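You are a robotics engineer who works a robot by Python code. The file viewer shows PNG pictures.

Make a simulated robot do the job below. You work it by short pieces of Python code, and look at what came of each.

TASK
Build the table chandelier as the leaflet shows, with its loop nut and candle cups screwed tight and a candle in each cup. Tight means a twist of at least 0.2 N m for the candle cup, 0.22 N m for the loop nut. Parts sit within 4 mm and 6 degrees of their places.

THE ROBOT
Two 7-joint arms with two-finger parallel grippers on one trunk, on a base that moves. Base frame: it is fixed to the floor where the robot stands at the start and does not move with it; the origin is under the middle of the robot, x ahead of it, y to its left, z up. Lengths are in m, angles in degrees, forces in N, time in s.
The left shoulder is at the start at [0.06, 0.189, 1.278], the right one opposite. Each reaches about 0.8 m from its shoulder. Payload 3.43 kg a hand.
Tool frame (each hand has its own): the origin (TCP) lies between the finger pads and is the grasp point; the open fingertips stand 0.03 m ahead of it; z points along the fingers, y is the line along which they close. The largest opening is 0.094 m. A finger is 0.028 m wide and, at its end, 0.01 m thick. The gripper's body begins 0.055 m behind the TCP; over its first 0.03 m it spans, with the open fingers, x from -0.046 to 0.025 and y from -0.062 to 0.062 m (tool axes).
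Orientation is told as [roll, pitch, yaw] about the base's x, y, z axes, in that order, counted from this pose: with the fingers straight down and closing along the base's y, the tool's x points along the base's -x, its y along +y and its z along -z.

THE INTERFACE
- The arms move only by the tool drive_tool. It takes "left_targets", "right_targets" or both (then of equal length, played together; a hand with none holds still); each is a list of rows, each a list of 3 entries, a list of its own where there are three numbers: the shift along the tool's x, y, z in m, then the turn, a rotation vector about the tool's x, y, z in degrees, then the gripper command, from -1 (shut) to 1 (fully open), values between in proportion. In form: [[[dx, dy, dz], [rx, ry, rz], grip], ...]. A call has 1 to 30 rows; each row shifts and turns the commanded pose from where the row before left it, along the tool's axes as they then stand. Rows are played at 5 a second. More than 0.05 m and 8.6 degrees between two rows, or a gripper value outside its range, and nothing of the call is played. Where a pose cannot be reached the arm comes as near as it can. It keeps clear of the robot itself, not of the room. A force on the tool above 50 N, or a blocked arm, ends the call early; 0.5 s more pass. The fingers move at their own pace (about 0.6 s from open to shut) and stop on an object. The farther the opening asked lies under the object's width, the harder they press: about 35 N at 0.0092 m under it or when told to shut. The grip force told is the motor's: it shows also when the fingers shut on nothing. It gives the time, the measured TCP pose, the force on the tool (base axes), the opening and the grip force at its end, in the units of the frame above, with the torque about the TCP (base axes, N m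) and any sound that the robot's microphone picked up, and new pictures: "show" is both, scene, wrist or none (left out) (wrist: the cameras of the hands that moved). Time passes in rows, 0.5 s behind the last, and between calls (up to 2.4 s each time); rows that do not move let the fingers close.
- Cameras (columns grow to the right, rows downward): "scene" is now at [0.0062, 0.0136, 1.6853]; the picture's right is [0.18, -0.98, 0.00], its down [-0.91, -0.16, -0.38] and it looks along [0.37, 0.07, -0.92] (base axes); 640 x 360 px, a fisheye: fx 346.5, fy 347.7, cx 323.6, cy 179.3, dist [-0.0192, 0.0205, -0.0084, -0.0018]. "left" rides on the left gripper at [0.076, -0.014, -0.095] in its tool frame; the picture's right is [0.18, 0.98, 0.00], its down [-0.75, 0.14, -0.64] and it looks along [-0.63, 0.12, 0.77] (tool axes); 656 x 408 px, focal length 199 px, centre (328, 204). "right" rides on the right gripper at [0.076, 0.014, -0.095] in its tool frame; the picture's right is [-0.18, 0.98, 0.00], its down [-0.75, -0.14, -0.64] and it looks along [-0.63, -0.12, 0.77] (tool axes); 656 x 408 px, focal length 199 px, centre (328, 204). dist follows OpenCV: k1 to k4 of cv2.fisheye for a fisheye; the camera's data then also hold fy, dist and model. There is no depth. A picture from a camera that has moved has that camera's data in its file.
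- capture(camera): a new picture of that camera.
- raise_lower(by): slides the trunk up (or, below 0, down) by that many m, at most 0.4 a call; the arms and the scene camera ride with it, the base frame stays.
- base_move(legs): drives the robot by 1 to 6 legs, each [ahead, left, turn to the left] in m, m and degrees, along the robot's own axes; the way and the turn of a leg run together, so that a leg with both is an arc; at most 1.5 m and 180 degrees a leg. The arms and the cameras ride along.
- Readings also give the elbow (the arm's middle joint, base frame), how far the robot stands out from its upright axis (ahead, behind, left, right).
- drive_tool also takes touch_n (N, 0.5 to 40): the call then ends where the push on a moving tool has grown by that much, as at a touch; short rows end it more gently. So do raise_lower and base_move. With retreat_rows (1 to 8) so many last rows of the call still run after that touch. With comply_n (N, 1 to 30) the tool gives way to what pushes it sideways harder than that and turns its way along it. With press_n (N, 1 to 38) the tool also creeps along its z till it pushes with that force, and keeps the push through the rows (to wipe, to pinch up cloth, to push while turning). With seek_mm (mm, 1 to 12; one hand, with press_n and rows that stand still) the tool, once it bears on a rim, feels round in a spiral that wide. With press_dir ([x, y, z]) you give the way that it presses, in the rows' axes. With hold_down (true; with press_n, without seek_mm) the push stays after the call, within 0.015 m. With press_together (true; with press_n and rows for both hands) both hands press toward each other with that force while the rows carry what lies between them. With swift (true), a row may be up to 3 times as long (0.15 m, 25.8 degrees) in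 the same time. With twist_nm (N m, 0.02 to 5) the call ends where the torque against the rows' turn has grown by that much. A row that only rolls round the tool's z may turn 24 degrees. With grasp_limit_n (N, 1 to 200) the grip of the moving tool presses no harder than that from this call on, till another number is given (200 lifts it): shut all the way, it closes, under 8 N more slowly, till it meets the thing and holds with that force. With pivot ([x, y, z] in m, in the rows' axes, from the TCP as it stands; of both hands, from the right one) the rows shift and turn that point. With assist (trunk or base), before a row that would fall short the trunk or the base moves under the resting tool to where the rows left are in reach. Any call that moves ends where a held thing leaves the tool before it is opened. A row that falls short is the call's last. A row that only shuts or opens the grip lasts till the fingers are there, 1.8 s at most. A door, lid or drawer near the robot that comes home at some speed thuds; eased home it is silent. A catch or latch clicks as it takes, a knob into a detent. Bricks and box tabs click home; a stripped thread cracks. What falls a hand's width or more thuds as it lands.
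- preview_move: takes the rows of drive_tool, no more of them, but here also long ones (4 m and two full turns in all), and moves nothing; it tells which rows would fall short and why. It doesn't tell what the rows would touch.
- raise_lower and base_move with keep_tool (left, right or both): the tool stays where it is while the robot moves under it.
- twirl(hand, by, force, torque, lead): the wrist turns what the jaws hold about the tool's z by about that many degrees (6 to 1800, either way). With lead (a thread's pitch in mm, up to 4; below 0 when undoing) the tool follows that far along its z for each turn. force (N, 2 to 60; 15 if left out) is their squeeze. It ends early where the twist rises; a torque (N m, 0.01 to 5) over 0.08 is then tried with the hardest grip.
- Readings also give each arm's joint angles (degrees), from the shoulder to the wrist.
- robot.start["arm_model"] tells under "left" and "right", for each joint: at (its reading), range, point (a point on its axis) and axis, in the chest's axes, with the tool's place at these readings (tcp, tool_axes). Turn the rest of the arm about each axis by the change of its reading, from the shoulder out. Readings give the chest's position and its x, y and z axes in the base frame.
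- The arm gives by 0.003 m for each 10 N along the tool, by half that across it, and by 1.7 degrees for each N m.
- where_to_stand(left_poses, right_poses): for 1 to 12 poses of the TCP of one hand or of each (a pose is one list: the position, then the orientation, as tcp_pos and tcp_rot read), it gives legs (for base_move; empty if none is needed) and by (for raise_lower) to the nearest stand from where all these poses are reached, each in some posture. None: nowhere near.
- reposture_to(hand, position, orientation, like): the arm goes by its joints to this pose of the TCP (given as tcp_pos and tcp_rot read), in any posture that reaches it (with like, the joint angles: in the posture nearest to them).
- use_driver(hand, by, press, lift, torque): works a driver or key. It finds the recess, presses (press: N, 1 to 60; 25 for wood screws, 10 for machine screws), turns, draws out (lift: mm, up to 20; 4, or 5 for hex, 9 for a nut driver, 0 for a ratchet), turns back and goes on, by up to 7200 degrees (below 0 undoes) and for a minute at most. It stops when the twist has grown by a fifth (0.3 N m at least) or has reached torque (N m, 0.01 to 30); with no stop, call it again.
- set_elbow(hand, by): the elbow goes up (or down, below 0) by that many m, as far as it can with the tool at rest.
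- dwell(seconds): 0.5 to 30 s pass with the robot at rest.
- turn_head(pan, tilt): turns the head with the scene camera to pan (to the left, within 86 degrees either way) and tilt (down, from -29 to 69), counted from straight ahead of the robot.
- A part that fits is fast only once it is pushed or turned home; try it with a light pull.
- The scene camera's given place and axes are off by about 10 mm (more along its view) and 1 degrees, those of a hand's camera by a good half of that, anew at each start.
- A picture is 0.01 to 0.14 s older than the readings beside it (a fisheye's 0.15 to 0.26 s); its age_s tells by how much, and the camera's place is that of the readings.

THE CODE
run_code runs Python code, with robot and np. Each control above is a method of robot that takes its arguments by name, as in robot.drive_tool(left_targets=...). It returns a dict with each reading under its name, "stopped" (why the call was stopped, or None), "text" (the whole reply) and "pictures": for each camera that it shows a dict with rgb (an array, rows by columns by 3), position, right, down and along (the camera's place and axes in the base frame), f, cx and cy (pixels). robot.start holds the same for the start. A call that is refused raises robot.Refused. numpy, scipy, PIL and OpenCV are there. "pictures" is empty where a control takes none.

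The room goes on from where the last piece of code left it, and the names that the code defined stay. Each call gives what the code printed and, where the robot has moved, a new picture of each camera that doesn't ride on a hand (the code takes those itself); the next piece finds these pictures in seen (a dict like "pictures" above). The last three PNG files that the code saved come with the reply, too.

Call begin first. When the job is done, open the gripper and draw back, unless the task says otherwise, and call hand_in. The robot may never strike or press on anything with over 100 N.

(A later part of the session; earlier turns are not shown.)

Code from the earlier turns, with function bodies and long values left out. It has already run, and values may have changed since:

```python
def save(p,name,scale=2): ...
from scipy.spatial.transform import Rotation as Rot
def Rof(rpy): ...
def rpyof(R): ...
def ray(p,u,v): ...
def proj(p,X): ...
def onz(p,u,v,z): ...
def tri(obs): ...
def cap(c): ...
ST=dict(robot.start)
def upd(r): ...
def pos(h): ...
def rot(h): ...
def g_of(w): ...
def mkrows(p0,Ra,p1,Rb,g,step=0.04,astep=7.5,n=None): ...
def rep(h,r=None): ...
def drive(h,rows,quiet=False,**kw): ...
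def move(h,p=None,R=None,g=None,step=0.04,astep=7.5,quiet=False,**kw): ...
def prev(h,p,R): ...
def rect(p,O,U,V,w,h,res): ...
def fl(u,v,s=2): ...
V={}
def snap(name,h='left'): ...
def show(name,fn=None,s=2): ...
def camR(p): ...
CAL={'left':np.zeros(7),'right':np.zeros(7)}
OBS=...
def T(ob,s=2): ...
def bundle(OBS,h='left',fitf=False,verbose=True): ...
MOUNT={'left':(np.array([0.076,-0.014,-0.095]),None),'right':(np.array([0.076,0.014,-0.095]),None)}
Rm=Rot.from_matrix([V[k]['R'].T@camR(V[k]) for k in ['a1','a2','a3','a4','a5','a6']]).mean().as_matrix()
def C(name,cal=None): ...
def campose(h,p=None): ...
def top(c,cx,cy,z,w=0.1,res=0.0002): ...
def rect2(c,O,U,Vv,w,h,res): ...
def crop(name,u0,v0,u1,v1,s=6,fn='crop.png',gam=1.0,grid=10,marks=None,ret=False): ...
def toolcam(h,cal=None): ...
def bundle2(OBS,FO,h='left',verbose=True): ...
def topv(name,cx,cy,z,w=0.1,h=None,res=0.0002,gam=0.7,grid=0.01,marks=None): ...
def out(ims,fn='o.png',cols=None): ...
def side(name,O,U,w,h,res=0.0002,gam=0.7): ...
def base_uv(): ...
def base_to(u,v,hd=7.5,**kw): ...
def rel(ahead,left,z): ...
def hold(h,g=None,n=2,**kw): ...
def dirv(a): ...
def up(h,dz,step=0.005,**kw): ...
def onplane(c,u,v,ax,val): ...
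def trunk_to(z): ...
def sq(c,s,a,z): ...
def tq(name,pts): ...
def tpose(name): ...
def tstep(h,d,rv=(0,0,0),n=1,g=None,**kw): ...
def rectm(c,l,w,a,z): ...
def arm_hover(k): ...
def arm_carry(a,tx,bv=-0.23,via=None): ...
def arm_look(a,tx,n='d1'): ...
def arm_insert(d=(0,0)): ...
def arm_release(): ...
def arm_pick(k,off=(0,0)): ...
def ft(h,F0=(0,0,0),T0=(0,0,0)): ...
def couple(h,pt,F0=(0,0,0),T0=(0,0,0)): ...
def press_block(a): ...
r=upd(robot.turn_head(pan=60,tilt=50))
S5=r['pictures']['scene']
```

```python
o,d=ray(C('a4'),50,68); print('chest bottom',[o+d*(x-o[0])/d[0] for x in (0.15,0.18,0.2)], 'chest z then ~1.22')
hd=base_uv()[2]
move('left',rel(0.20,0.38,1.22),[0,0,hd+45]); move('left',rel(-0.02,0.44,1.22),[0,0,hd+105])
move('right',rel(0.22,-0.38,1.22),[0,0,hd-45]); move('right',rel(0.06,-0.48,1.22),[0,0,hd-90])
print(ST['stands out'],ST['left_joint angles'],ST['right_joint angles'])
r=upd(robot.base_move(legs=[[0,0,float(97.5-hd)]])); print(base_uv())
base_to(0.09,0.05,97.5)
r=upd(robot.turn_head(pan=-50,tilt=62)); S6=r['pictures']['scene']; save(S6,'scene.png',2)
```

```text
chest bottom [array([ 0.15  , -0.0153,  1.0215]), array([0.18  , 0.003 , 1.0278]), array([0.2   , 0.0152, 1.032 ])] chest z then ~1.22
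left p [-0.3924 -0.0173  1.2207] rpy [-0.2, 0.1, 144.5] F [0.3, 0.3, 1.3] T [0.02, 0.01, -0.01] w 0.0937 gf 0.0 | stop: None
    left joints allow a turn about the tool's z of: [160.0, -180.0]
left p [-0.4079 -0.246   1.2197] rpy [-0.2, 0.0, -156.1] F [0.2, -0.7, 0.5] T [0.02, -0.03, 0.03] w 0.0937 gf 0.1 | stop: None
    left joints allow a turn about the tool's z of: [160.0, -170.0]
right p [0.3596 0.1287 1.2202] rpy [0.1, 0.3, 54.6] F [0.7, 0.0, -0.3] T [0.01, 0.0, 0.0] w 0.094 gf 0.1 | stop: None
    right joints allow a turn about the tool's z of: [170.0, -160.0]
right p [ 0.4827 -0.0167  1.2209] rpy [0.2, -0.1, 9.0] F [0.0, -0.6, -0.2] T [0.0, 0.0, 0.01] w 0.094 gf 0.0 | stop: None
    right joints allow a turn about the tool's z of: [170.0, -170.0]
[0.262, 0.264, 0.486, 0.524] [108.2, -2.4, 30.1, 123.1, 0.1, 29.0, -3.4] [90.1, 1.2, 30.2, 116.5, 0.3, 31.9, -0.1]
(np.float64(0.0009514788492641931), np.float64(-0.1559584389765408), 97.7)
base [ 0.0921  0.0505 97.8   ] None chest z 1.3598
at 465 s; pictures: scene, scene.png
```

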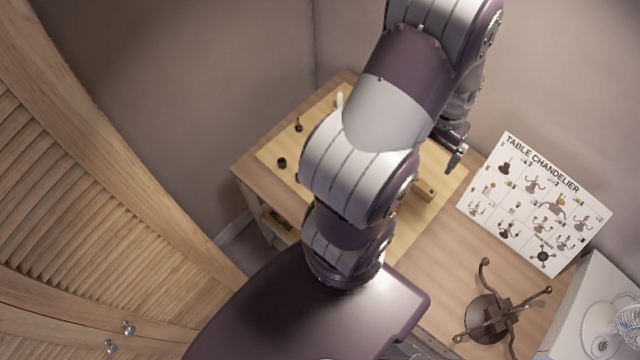

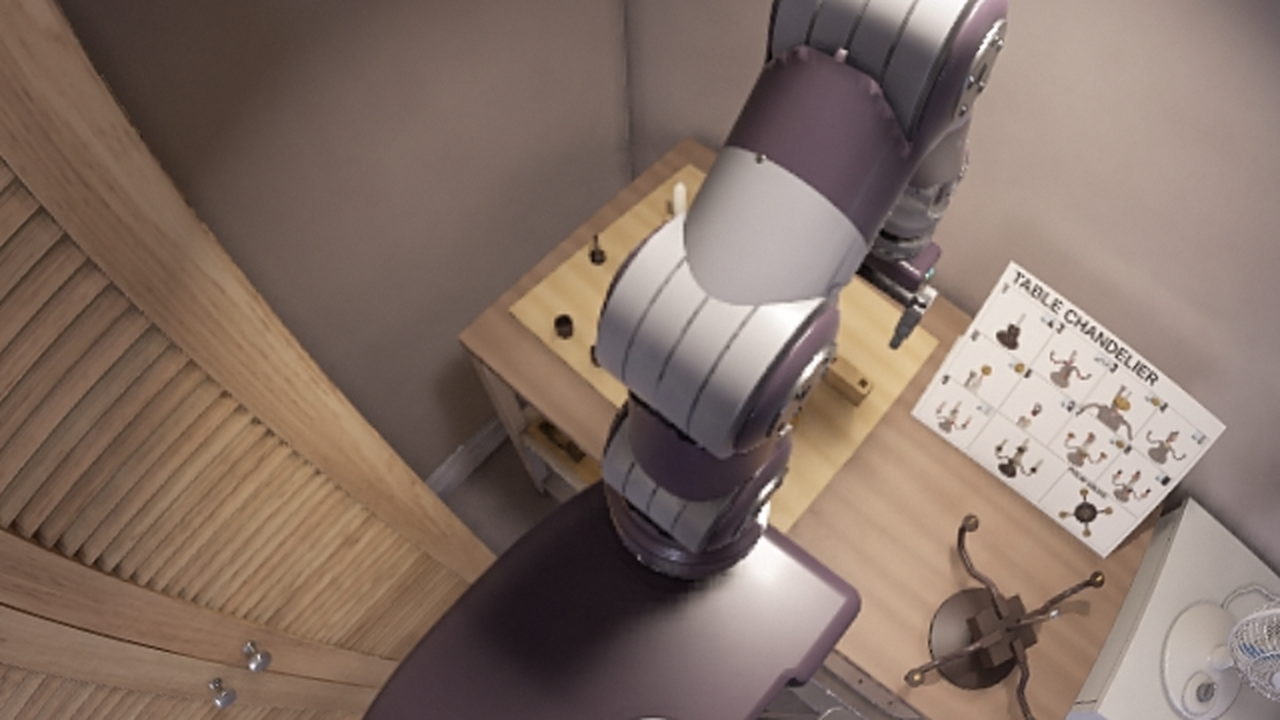

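```python
trunk_to(1.26)
move('right',[0.58,0.33,1.02],[0,0,10]); snap('r1','right')
move('right',[0.56,0.36,1.02],[0,0,100]); snap('r2','right')
move('right',[0.56,0.36,1.02],[0,0,10],quiet=True)
move('right',[0.58,0.40,1.02],[0,0,-90]); snap('r3','right')
Rmr=Rot.from_matrix([V[k]['R'].T@camR(V[k]) for k in ['r1','r2','r3']]).mean().as_matrix(); print(Rmr)
Rmr=Rm*np.array([[-1,1,1],[1,-1,-1],[-1,1,1]]); print(Rmr,np.linalg.det(Rmr))
MOUNT['right']=(MOUNT['right'][0],Rmr)
show('r1');show('r2');show('r3')
```

```text
right p [0.5818 0.331  1.0209] rpy [0.0, -0.2, 9.8] F [0.3, 0.3, -0.3] T [0.0, 0.01, 0.03] w 0.094 gf 0.0 | stop: None
    right joints allow a turn about the tool's z of: [150.0, -190.0]
right p [0.5576 0.3586 1.0194] rpy [0.2, 0.1, 100.3] F [-0.2, -0.2, -0.1] T [0.01, 0.0, 0.05] w 0.094 gf 0.1 | stop: None
    right joints allow a turn about the tool's z of: [230.0, -100.0]
right p [0.5793 0.3998 1.0239] rpy [0.0, 0.4, -90.2] F [-0.3, 0.2, -0.7] T [0.02, -0.01, 0.01] w 0.094 gf 0.0 | stop: None
    right joints allow a turn about the tool's z of: [40.0, -300.0]
[[-0.1837 -0.7539 -0.6308]
 [ 0.983  -0.1405 -0.1183]
 [ 0.0006 -0.6418  0.7669]]
[[-0.1839 -0.7536 -0.631 ]
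 [ 0.9829 -0.1412 -0.1179]
 [-0.0002 -0.6419  0.7668]] 0.9999999999999997
at 480 s; pictures: scene, r1.png, r2.png, r3.png
```

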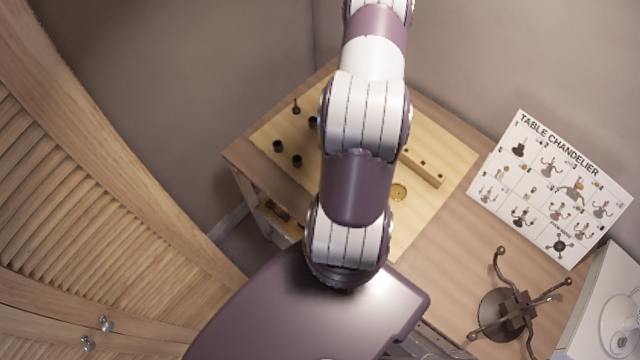

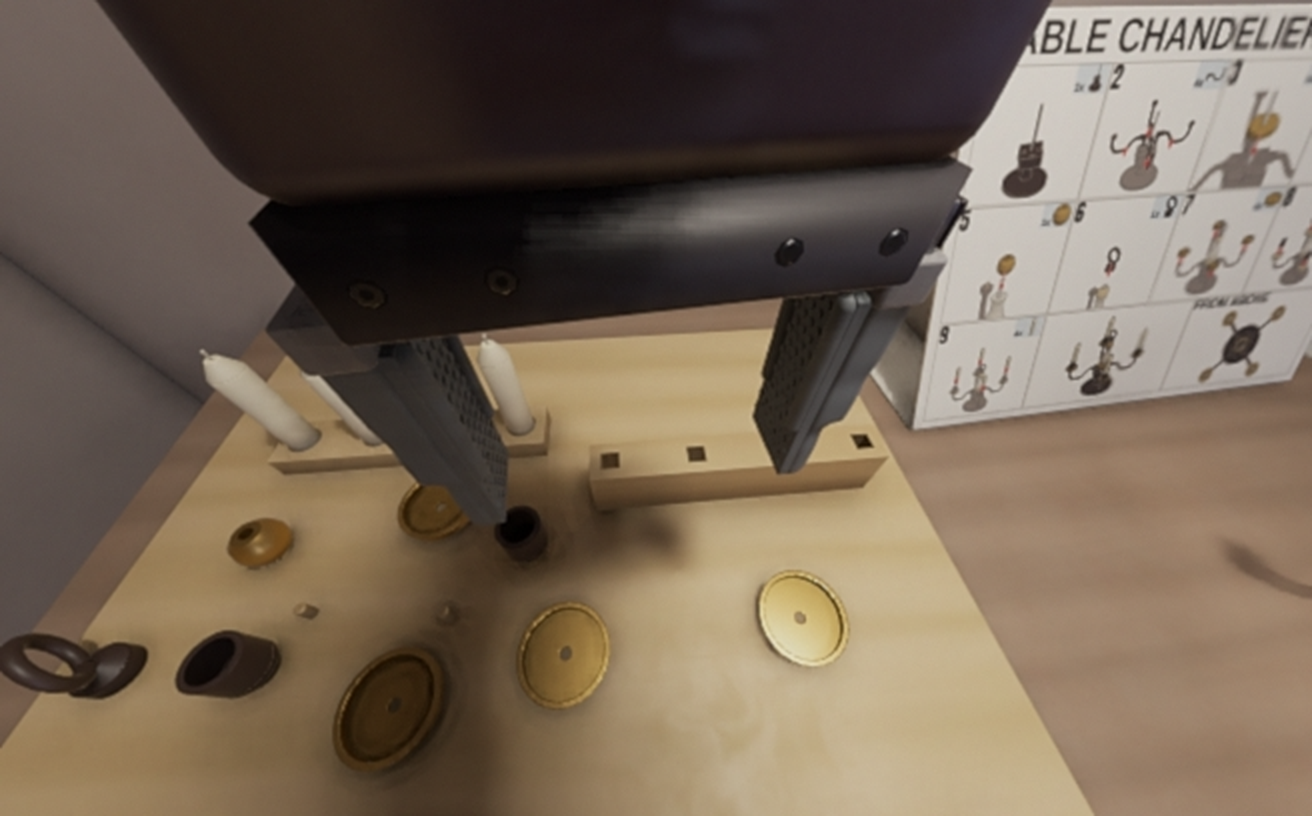

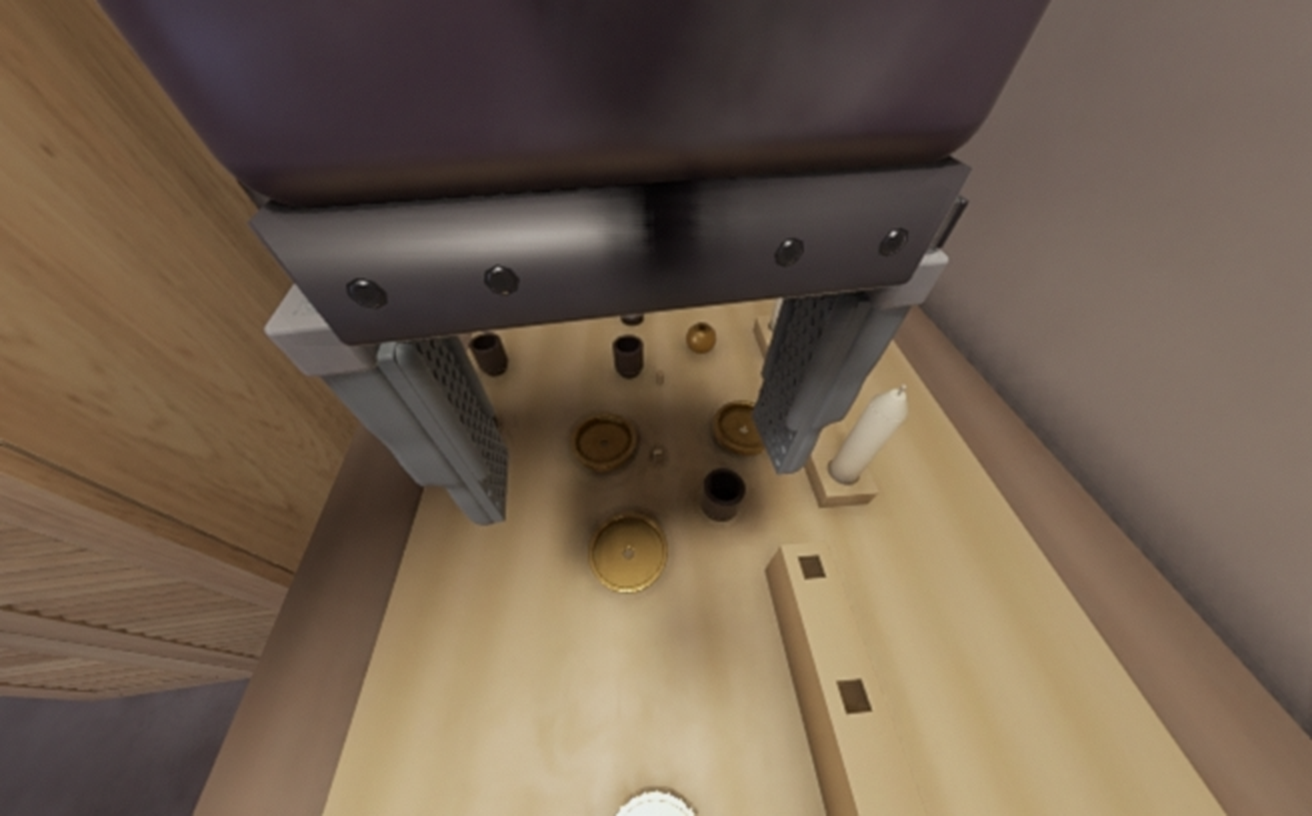

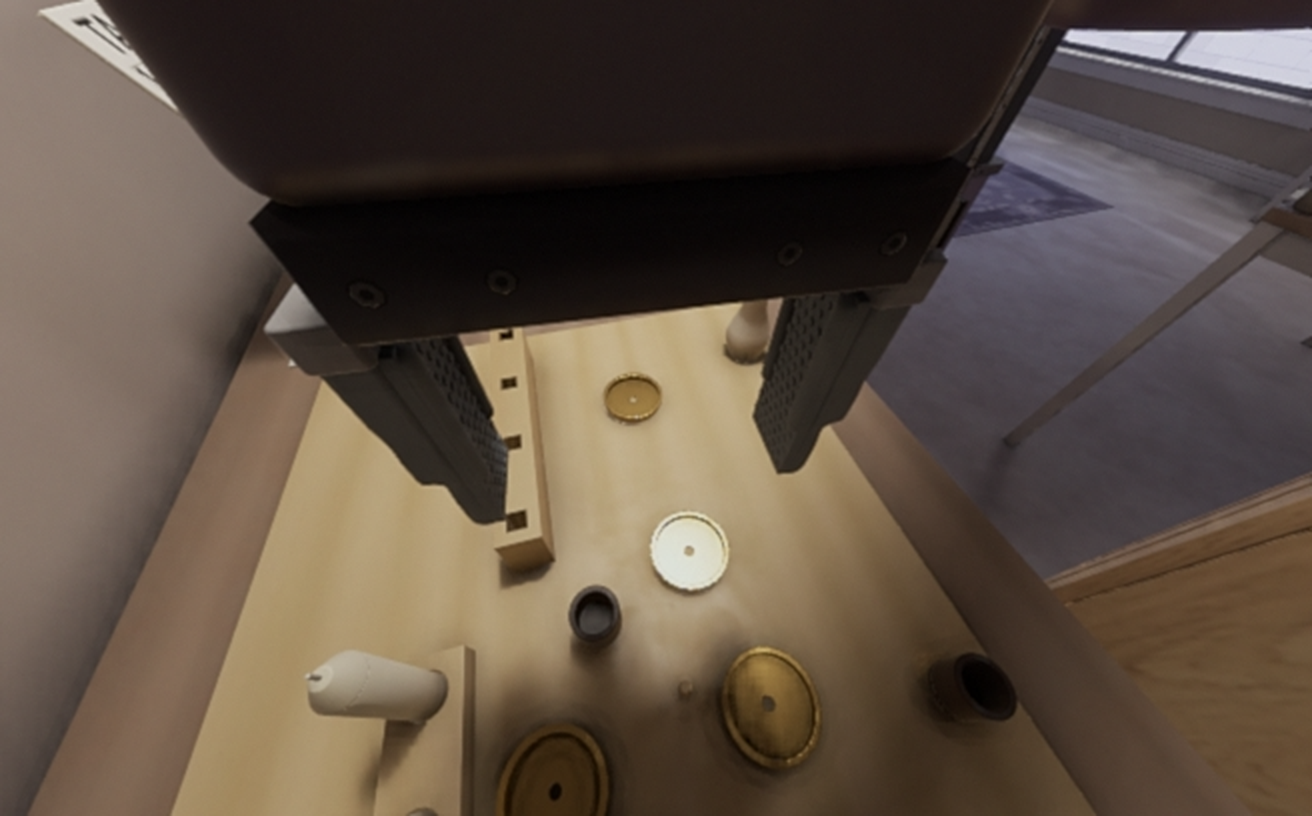

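```python
move('right',[0.58,0.33,1.0],[0,0,10],quiet=True); snap('rf1','right'); wr1=ST['right_grip_width']
hold('right',g_of(0.04),3); snap('rf2','right'); wr2=ST['right_grip_width']
crop('rf1',220,160,440,290,6,'c1.png',0.6);crop('rf2',220,160,440,290,6,'c2.png',0.6)
hold('right',1,3)
```

```text
right p [0.5791 0.3286 0.9977] rpy [-0.2, -0.1, 9.9] F [-0.3, 0.6, 0.2] T [0.0, -0.03, -0.01] w 0.0405 gf 0.0 | stop: None
    right joints allow a turn about the tool's z of: [150.0, -190.0]
right p [0.5794 0.3288 0.9974] rpy [-0.2, 0.0, 9.9] F [-0.1, 0.7, -0.2] T [-0.01, 0.01, 0.0] w 0.0941 gf 0.0 | stop: None
    right joints allow a turn about the tool's z of: [150.0, -190.0]
at 486 s; pictures: scene, c1.png, c2.png
```

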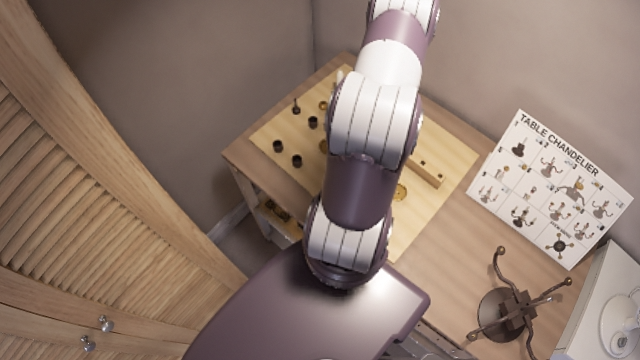

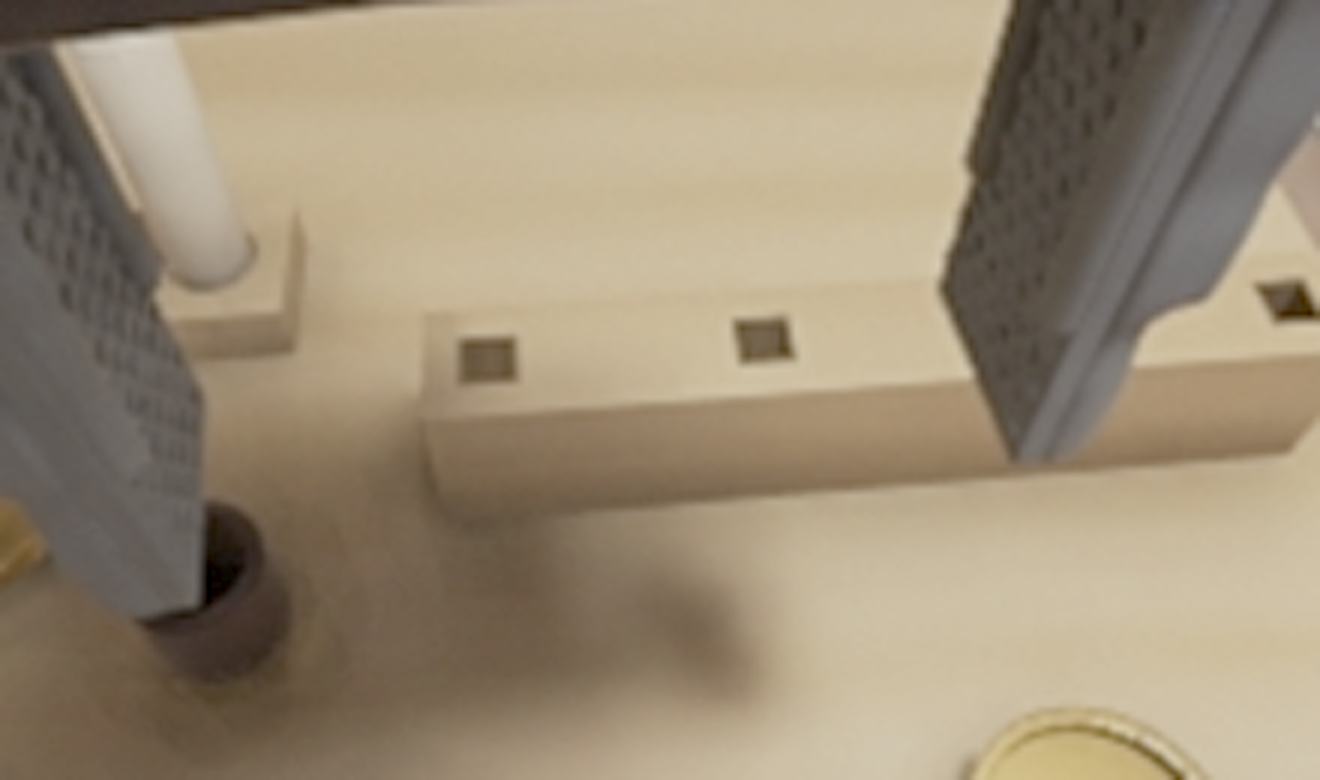

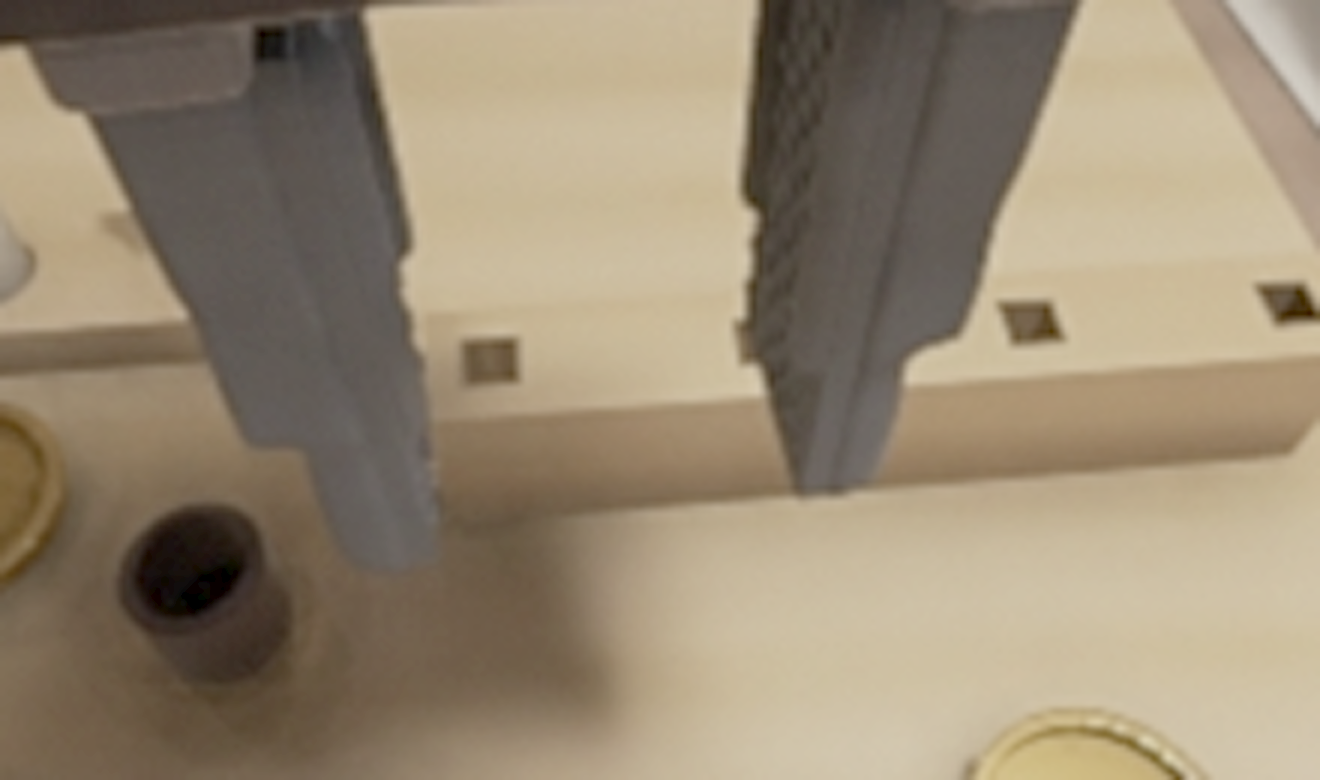

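```python
FOr=[(1,1,wr1,203,603),(1,-1,wr1,1015,460),(-1,1,wr1,204,395),(-1,-1,wr1,940,290),(1,1,wr2,436,562),(1,-1,wr2,801,497)]
OR={k:dict(v) for k,v in OBS.items() if k in('P1','P2','P3','P4','leafBL')}
OR['P1'].update(r1=(800,618),r3=(633,400))
OR['P2'].update(r1=(566,653),r2=(628,552),r3=(689,551))
OR['P3'].update(r1=(394,705),r2=(604,441),r3=(768,703))
OR['P4'].update(r1=(440,508),r2=(744,429),r3=(555,792),m1=(626,624),m3=(746,692))
OR['leafBL'].update(r1=(913,430))
OR['hole4']=dict(r1=(610,460),r2=(812,566),r3=(516,520),m1=(834,728))
CAL['right']=bundle2(OR,FOr,h='right')
print(toolcam('right')['position'])
move('right',rel(0.06,-0.45,1.08),[0,0,10],quiet=True)
base_to(0.11,0.17,97.5)
print(ST['stands out'])
r=upd(robot.turn_head(pan=0,tilt=69)); save(r['pictures']['scene'],'scene.png',2)
```

```text
P1 [0.5631 0.2302 0.8296]
P2 [0.5445 0.38   0.8293]
P3 [0.5198 0.4749 0.8296]
P4 [0.643  0.49   0.8296]
leafBL [0.7203 0.0852 0.8228]
hole4 [0.6559 0.3559 0.8748]
L5 [-0.1 -0.8 -0.1] [ 0.16 -0.04  0.01]
L6 [0.3 0.6 0.8] [-0.16  0.06  0.01]
a1 [-0.3  0.6 -0.2] [-0.04 -0.03  0.04]
a2 [-0.1 -0.3 -0.3] [ 0.05 -0.   -0.02]
a3 [-0.4  0.4  0. ] [-0.05 -0.05  0.01]
a4 [-0.4 -0.2 -0.2] [ 0.03 -0.04 -0.01]
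a5 [-0.2 -0.2  0.1] [ 0.02 -0.01  0.03]
a6 [ 0.5  0.1 -0.1] [-0.01  0.04  0.06]
m1 [ 0.1 -0.1 -0.3] [ 0.04  0.02 -0.01]
m3 [ 0.6 -0.5 -0.2] [0.06 0.04 0.04]
r1 [ 0.3 -0.1 -0.1] [-0.01  0.03 -0.01]
r2 [ 0.  -0.6 -0.1] [ 0.06  0.01 -0.04]
r3 [-0.2  0.1 -0. ] [-0.02 -0.02 -0.01]
cal [-0.0043 -0.0001 -0.0007] [ 0.3613 -0.2937 -0.3792] finger [0.0137 0.0305 0.001 ] cost 33.1524962994821 sd mm [0.4504 0.7988 0.6537 3.2943 2.3333 1.8463 0.2177 0.8231 0.2697]
[ 0.0773  0.0099 -0.0955]
base [ 0.1067  0.1708 97.4   ] None chest z 1.2627
[0.265, 0.26, 0.486, 0.503]
at 491 s; pictures: scene, scene.png
```

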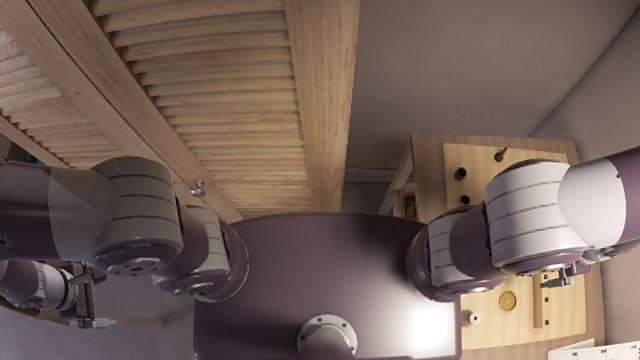

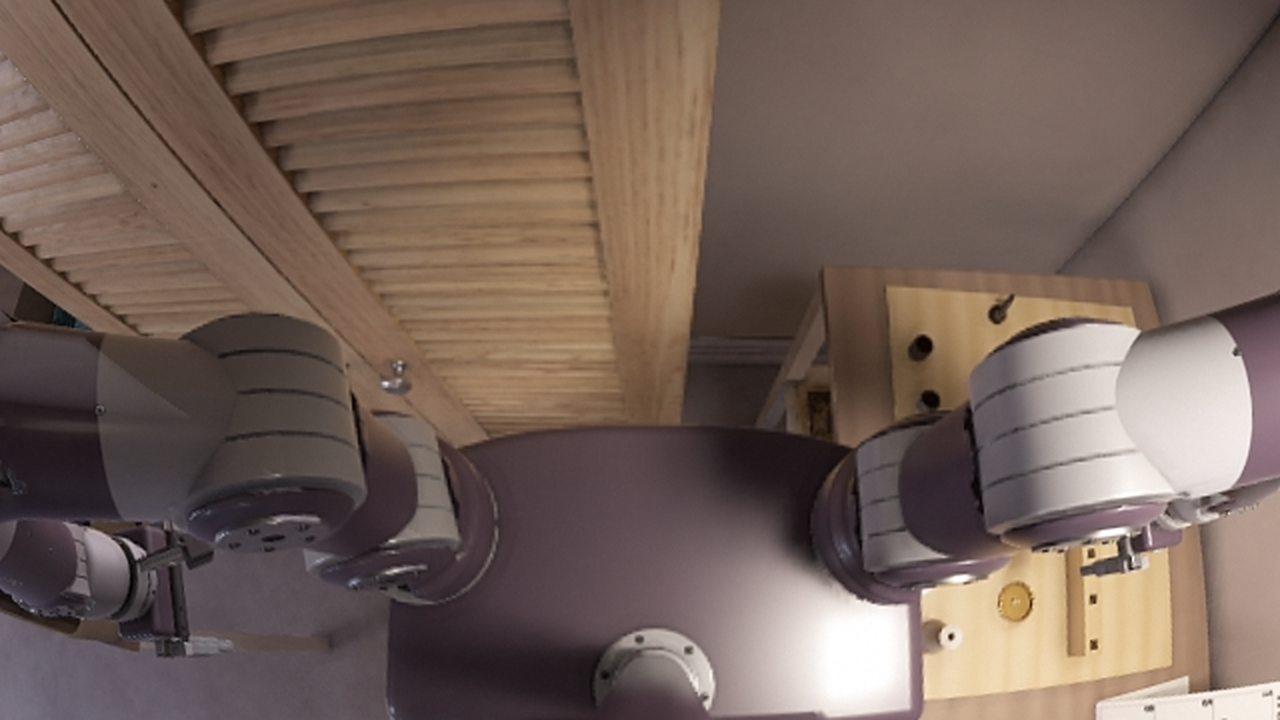

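```python
base_to(0.115,0.19,97.5)
CAP=np.array([0.7703,0.5972])
move('right',[0.66,0.50,1.04],[0,-10,18],g=g_of(0.074))
print(ST['right_joint angles'])
def gp(pt,Rr,off): return np.array(pt,float)-Rof(Rr)@np.array(off,float)
for th in (7,8,9,10):
    tgt=gp(np.r_[CAP,0.8325+0.13],[0,-th,18],[0.002,0,0.031])
    print(th,tgt); prev('right',tgt,[0,-th,18])
```

```text
base [ 0.1087  0.173  97.8   ] stopped in leg 1: the robot was blocked (base on something outside, ahead, 0.08 m up); the commanded pose is now the measured one chest z 1.2625
right p [0.6593 0.4986 1.0406] rpy [-0.2, -10.1, 17.8] F [0.3, 0.0, -0.2] T [-0.02, 0.03, -0.03] w 0.0741 gf 0.0 | stop: None
    right joints allow a turn about the tool's z of: [150.0, -190.0] / stops so far: 1
[66.3, 31.8, 28.9, 84.2, -5.9, 25.4, 18.5]
7 [0.7686 0.5966 0.9935]
every row is in reach
8 [0.7681 0.5965 0.9935]
every row is in reach
9 [0.7676 0.5963 0.9934]
every row is in reach
10 [0.7671 0.5961 0.9934]
every row is in reach
at 497 s; pictures: scene
```

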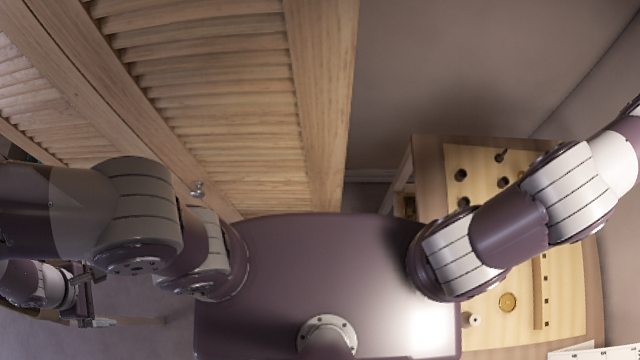

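```python
r=upd(robot.base_move(legs=[[-0.006,0,0]])); print(base_uv(),r['stopped'])
RC=[0,-8,18]
move('right',gp(np.r_[CAP,0.8325+0.15],RC,[0.002,0,0.031]),RC,step=0.025); print(ST['right_joint angles'],ST['chest position'])
snap('q1','right'); show('q1')
def circ(c,r,z,n=48): return np.array([[c[0]+r*np.cos(t),c[1]+r*np.sin(t),z] for t in np.linspace(0,2*np.pi,n+1)])
out([topv('q1',CAP[0],CAP[1],0.837,0.1,res=0.0002,marks=[circ(CAP,0.028,0),circ(CAP,0.0045,0)]),topv('m2',CAP[0],CAP[1],0.837,0.1,res=0.0002,marks=[circ(CAP,0.028,0),circ(CAP,0.0045,0)])])
prev('right',gp(np.r_[CAP,0.8325],RC,[0.002,0,0.031]),RC)
```

```text
(np.float64(0.10771281765555046), np.float64(0.1684820432945367), 97.6) None
right p [0.7667 0.5944 1.0161] rpy [-0.2, -8.2, 18.2] F [-0.9, 0.2, 0.0] T [0.05, -0.01, 0.0] w 0.0741 gf 0.0 | stop: None
    right hand out of reach, approached as far as the arm can: row 7 (row 7: joint 6 at its end (1 is at the shoulder); short by 0.004 m and 0.0 degrees) / right joints allow a turn about the tool's z of: [150.0, -190.0] / stops so far: 1
[63.5, 73.0, 3.7, 40.3, -2.9, 55.1, 17.4] [0.0861, 0.1794, 1.2626]
right hand would fall short: row 4 (row 4: joint 6 at its end (1 is at the shoulder); short by 0.029 m and 0.0 degrees; the last pose is in reach with the trunk moved by -0.05 m; with assist the robot looks for a place from which the rows are in reach)
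at 501 s; pictures: scene, q1.png, o.png
```

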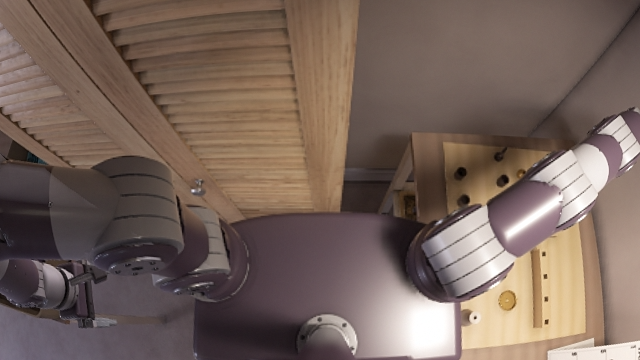

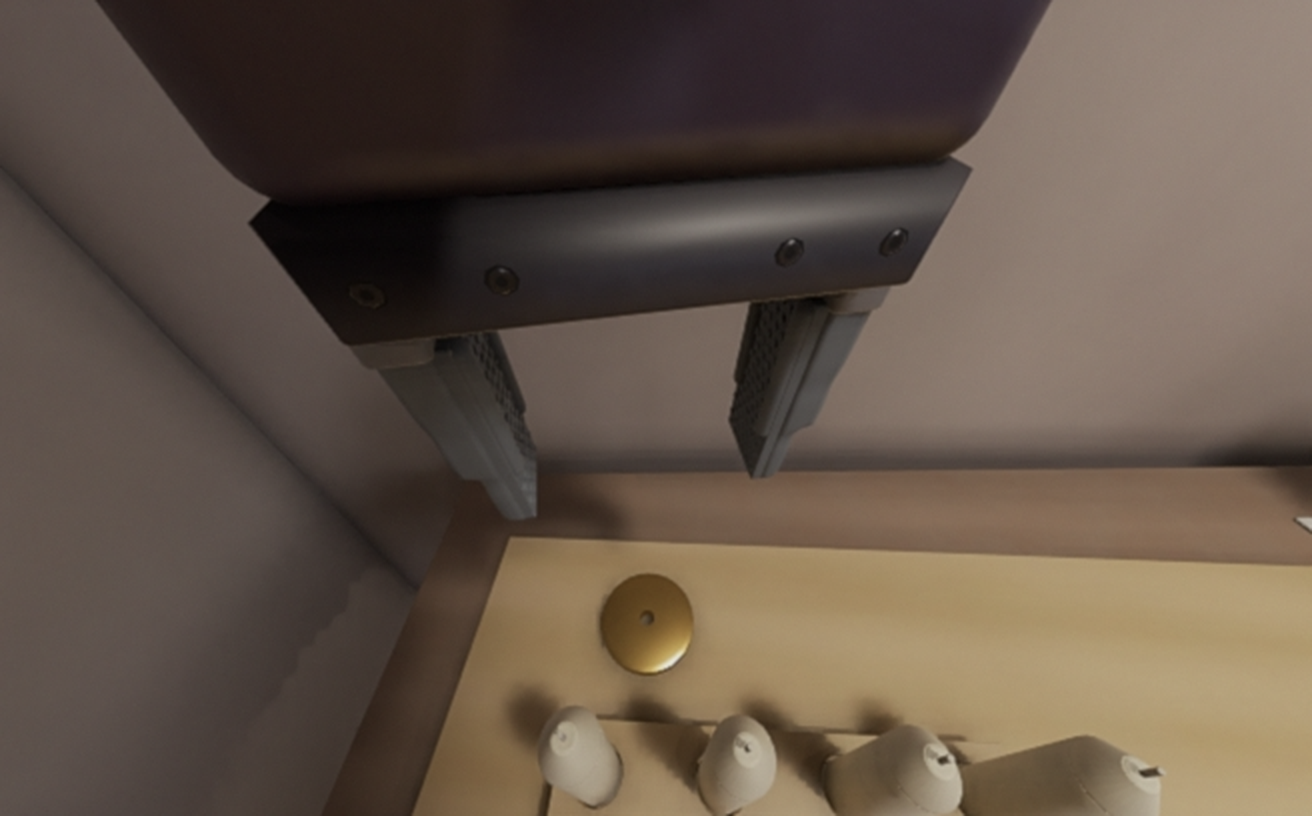

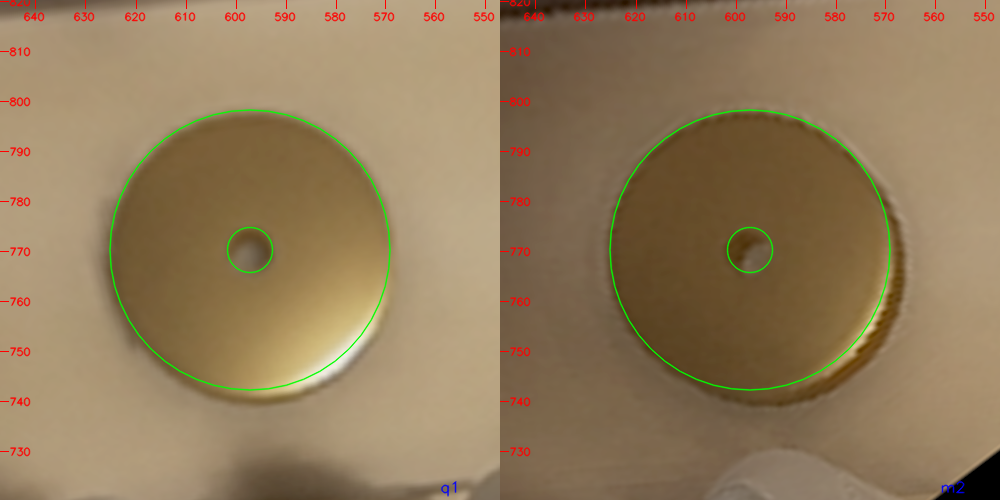

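```python
r=upd(robot.raise_lower(by=-0.065,touch_n=5)); rep('right')
RC=[0,-8.5,18]
prev('right',gp(np.r_[CAP,0.8315],RC,[0.002,0,0.031]),RC)
move('right',gp(np.r_[CAP,0.8315+0.04],RC,[0.002,0,0.031]),RC,step=0.01,touch_n=3); print(ST['right_joint angles'],ST['chest position'])
snap('q2','right'); show('q2')
o,R=tpose('q2')
for w in ([0.699,0.5516,0.944],[0.6955,0.6096,0.944]): print(R.T@(np.array(w)+[0,0,0.04]-o))
```

```text
right p [0.7654 0.5936 0.9512] rpy [-0.2, -8.2, 18.2] F [0.9, 0.6, 0.1] T [0.02, 0.0, -0.01] w 0.0741 gf 0.1 | stop: None
every row is in reach
right p [0.7674 0.5979 0.901 ] rpy [-0.2, -8.2, 18.2] F [-0.1, -0.6, -0.1] T [0.01, -0.02, 0.0] w 0.0741 gf 0.0 | stop: None
    right joints allow a turn about the tool's z of: [150.0, -190.0] / stops so far: 1
[63.3, 83.8, -1.4, 35.9, -3.0, 53.8, 17.8] [0.0856, 0.1795, 1.2003]
[ 0.0662 -0.022  -0.0928]
[ 0.0515  0.0342 -0.0909]
at 508 s; pictures: scene, q2.png
```

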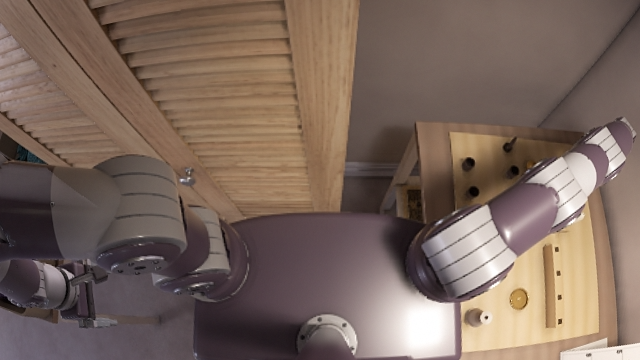

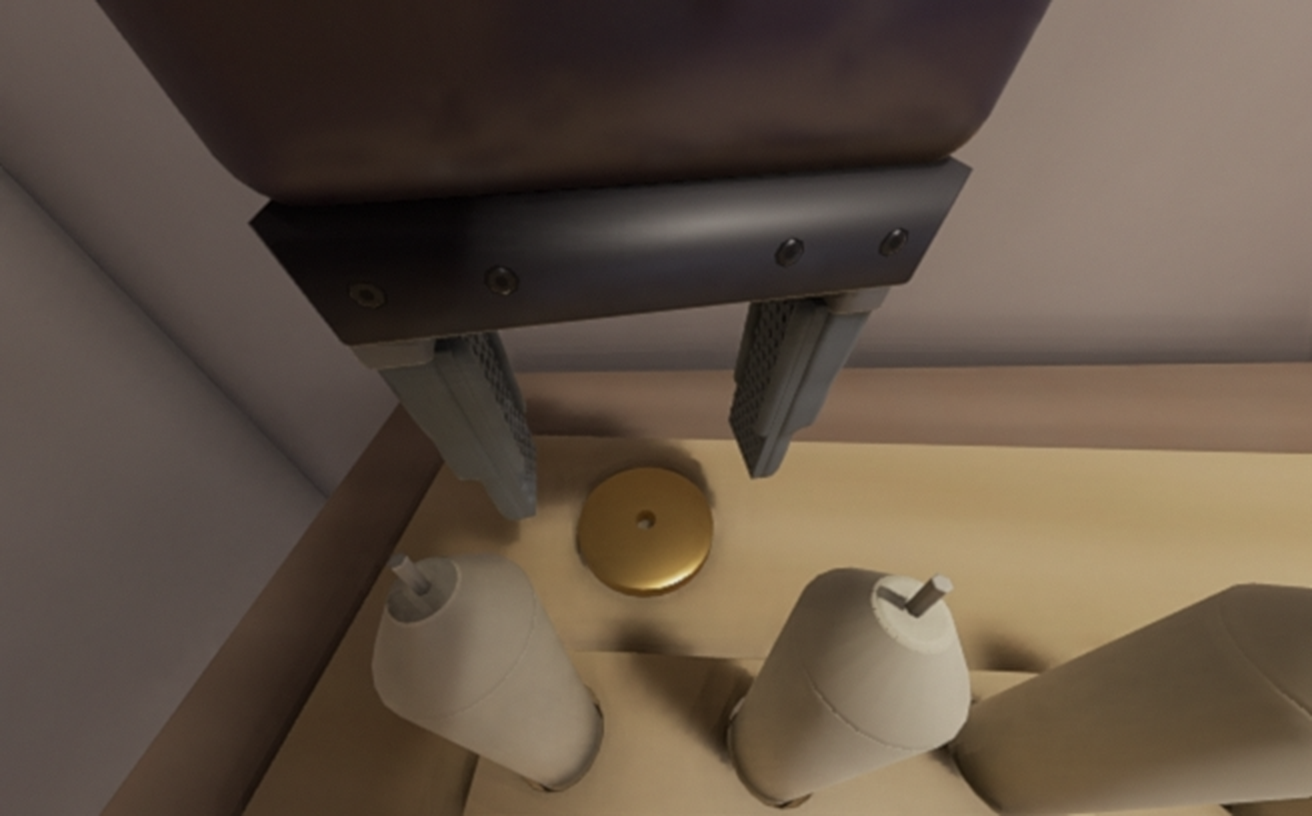

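```python
c=C('q2'); X=onz(c,646/2,518/2,0.837); print('cap from q2',X)
r=up('right',-0.03,0.006,touch_n=3)
r=up('right',-0.016,0.0015,touch_n=3)
snap('q3','right'); o,R=tpose('q3'); print(o,R.T@(np.r_[CAP,0.833]-o)); 
out([crop('q3',220,150,440,300,5,gam=0.7,ret=True)])
```

```text
cap from q2 [0.7698 0.5973 0.837 ]
right p [0.7685 0.5956 0.8724] rpy [-0.2, -8.2, 18.2] F [-0.3, -0.2, 0.0] T [0.01, 0.03, 0.0] w 0.0741 gf 0.1 | stop: None
    right joints allow a turn about the tool's z of: [150.0, -190.0] / stops so far: 1
right p [0.7679 0.5973 0.8599] rpy [0.3, -8.2, 18.1] F [-0.2, 0.1, 1.8] T [-0.05, 0.0, -0.01] w 0.0742 gf 0.1 | stop: stopped in row 11 (right hand): the force on the tool changed by as much as was asked; the commanded pose now lies on the row's line, as far along as the tool got
    right joints allow a turn about the tool's z of: [150.0, -190.0] / stops so far: 1 / stopped in row 11 (right hand): the force on the tool changed by as much as was asked; the commanded pose now lies on the row's line, as far along as the tool got
[0.7675 0.5967 0.8597] [ 0.0011 -0.0005  0.0268]
at 513 s; pictures: scene, o.png
```

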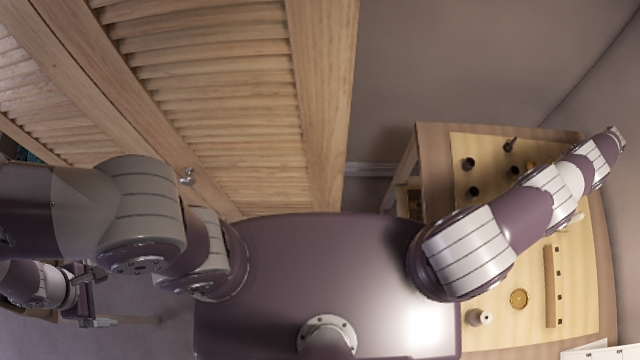

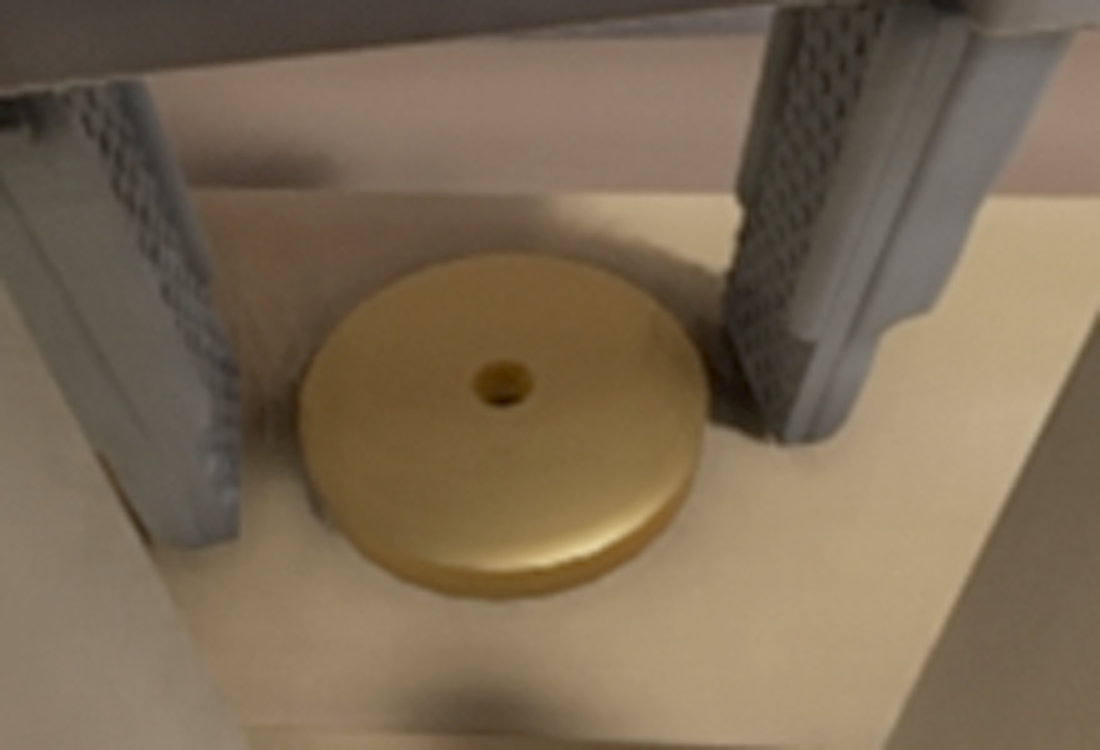

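```python
up('right',0.0008)
hold('right',-1,4,grasp_limit_n=200); snap('q4','right')
r=up('right',0.015,0.002,touch_n=6)
hold('right',n=4); snap('q5','right')
out([crop(n,240,170,420,290,5,gam=0.7,ret=True) for n in ('q4','q5')])
```

```text
right p [0.7674 0.5973 0.861 ] rpy [0.3, -8.4, 18.2] F [-0.1, 0.2, 0.1] T [0.04, 0.0, -0.04] w 0.0741 gf 0.0 | stop: None
    right joints allow a turn about the tool's z of: [150.0, -190.0] / stops so far: 1
right p [0.7666 0.5971 0.8603] rpy [0.4, -8.1, 18.1] F [1.2, -0.3, 0.2] T [0.01, -0.02, -0.02] w 0.0555 gf 35.1 | stop: None
    right joints allow a turn about the tool's z of: [150.0, -190.0] / stops so far: 1
right p [0.7675 0.5963 0.8753] rpy [0.4, -8.1, 18.1] F [0.0, -0.1, 0.3] T [-0.01, -0.02, 0.0] w 0.0555 gf 34.9 | stop: None
    right joints allow a turn about the tool's z of: [150.0, -190.0] / stops so far: 1
right p [0.7674 0.5963 0.875 ] rpy [0.4, -8.1, 18.1] F [0.4, 0.5, -0.4] T [0.02, 0.03, -0.04] w 0.0555 gf 35.2 | stop: None
    right joints allow a turn about the tool's z of: [150.0, -190.0] / stops so far: 1
at 519 s; pictures: scene, o.png
```

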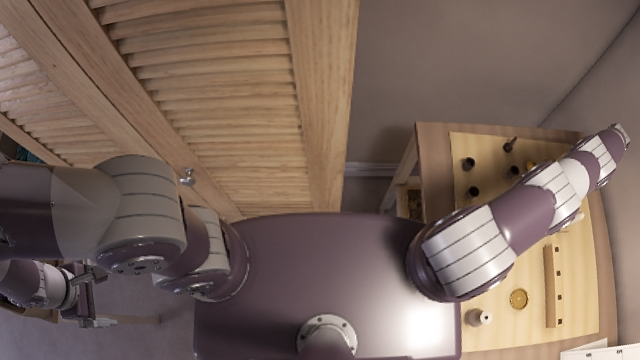

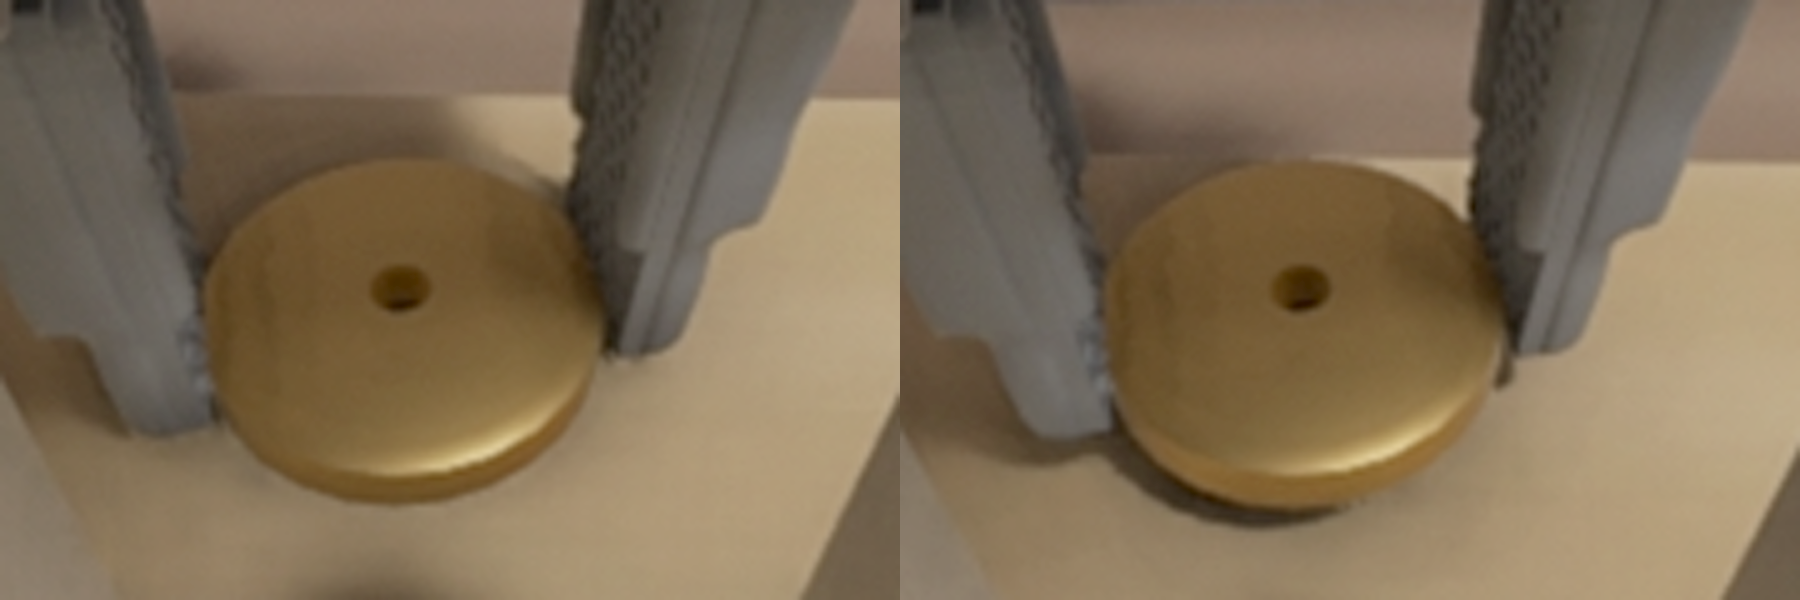

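```python
o,R=tpose('q4'); capT=R.T@(np.r_[0.770,0.5972,0.8265]-o); nT=R.T@np.array([0,0,1.]); print('cap bottom in tool',capT,nT)
r=upd(robot.raise_lower(by=0.125,touch_n=6)); rep('right')
move('right',[0.70,0.34,1.0],[0,-8.2,18],step=0.02)
RK=np.array([0.6633,0.263])
move('right',np.r_[RK,0.97],[0,-8.2,-40],step=0.02,astep=5)
r=upd(robot.base_move(legs=[[-0.25,0,0]],keep_tool='right')); print(base_uv(),r['stopped']); rep('right')
print(ST['right_joint angles'])
Rp=[0,-8.2,-85]
prev('right',gp(np.r_[RK,0.874],Rp,capT),Rp)
prev('right',gp(np.r_[RK,0.877],[0,32,-85],[-0.003,0,0.027]),[0,32,-85])
```

```text
cap bottom in tool [ 0.0007 -0.0008  0.0346] [-0.1425  0.0071 -0.9898]
right p [0.7674 0.5965 1.0018] rpy [0.4, -8.1, 18.1] F [-0.1, -1.1, -0.8] T [-0.04, -0.02, 0.02] w 0.0555 gf 35.0 | stop: None
right p [0.7002 0.3386 1.0002] rpy [-0.2, -8.4, 17.8] F [0.4, 0.2, -0.7] T [-0.01, 0.01, -0.01] w 0.0555 gf 35.3 | stop: None
    right joints allow a turn about the tool's z of: [180.0, -160.0] / stops so far: 1
right p [0.6621 0.2663 0.967 ] rpy [0.1, -8.4, -40.0] F [-1.1, 0.3, -0.8] T [-0.01, -0.01, 0.01] w 0.0555 gf 35.0 | stop: None
    right joints allow a turn about the tool's z of: [110.0, -280.0] / stops so far: 1
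(np.float64(0.10917142052862995), np.float64(-0.08245514501691834), 98.0) None
right p [0.6617 0.2662 0.968 ] rpy [0.3, -8.1, -39.8] F [1.7, 0.6, -0.1] T [0.0, 0.04, -0.01] w 0.0555 gf 35.1 | stop: None
[59.7, 47.6, 42.8, 61.6, -17.5, 27.1, 93.4]
every row is in reach
every row is in reach
at 540 s; pictures: scene
```

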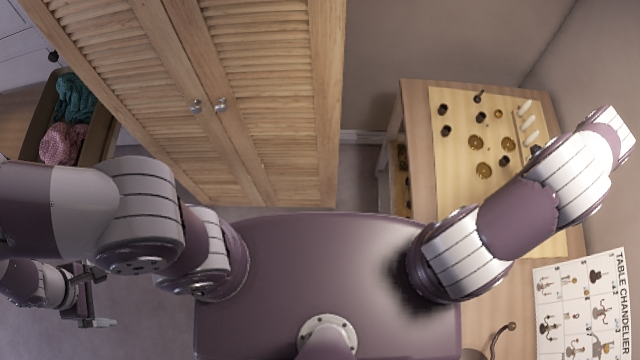

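```python
Rp=[0.3,-8.2,-85]
move('right',gp(np.r_[RK,0.90],Rp,capT),Rp,step=0.015,astep=5); snap('q6','right')
out([topv('q6',RK[0],RK[1],0.874,0.16,res=0.0003,marks=[np.array([[0.6706,0.170,0],[0.6559,0.356,0]])]),crop('q6',200,150,460,330,3,gam=0.7,ret=True)])
```

```text
right p [0.6642 0.2678 0.9351] rpy [0.2, -8.0, -84.8] F [0.3, 0.3, -0.6] T [-0.02, -0.01, -0.02] w 0.0555 gf 35.3 | stop: None
    right joints allow a turn about the tool's z of: [40.0, -300.0] / stops so far: 1
at 543 s; pictures: scene, o.png
```

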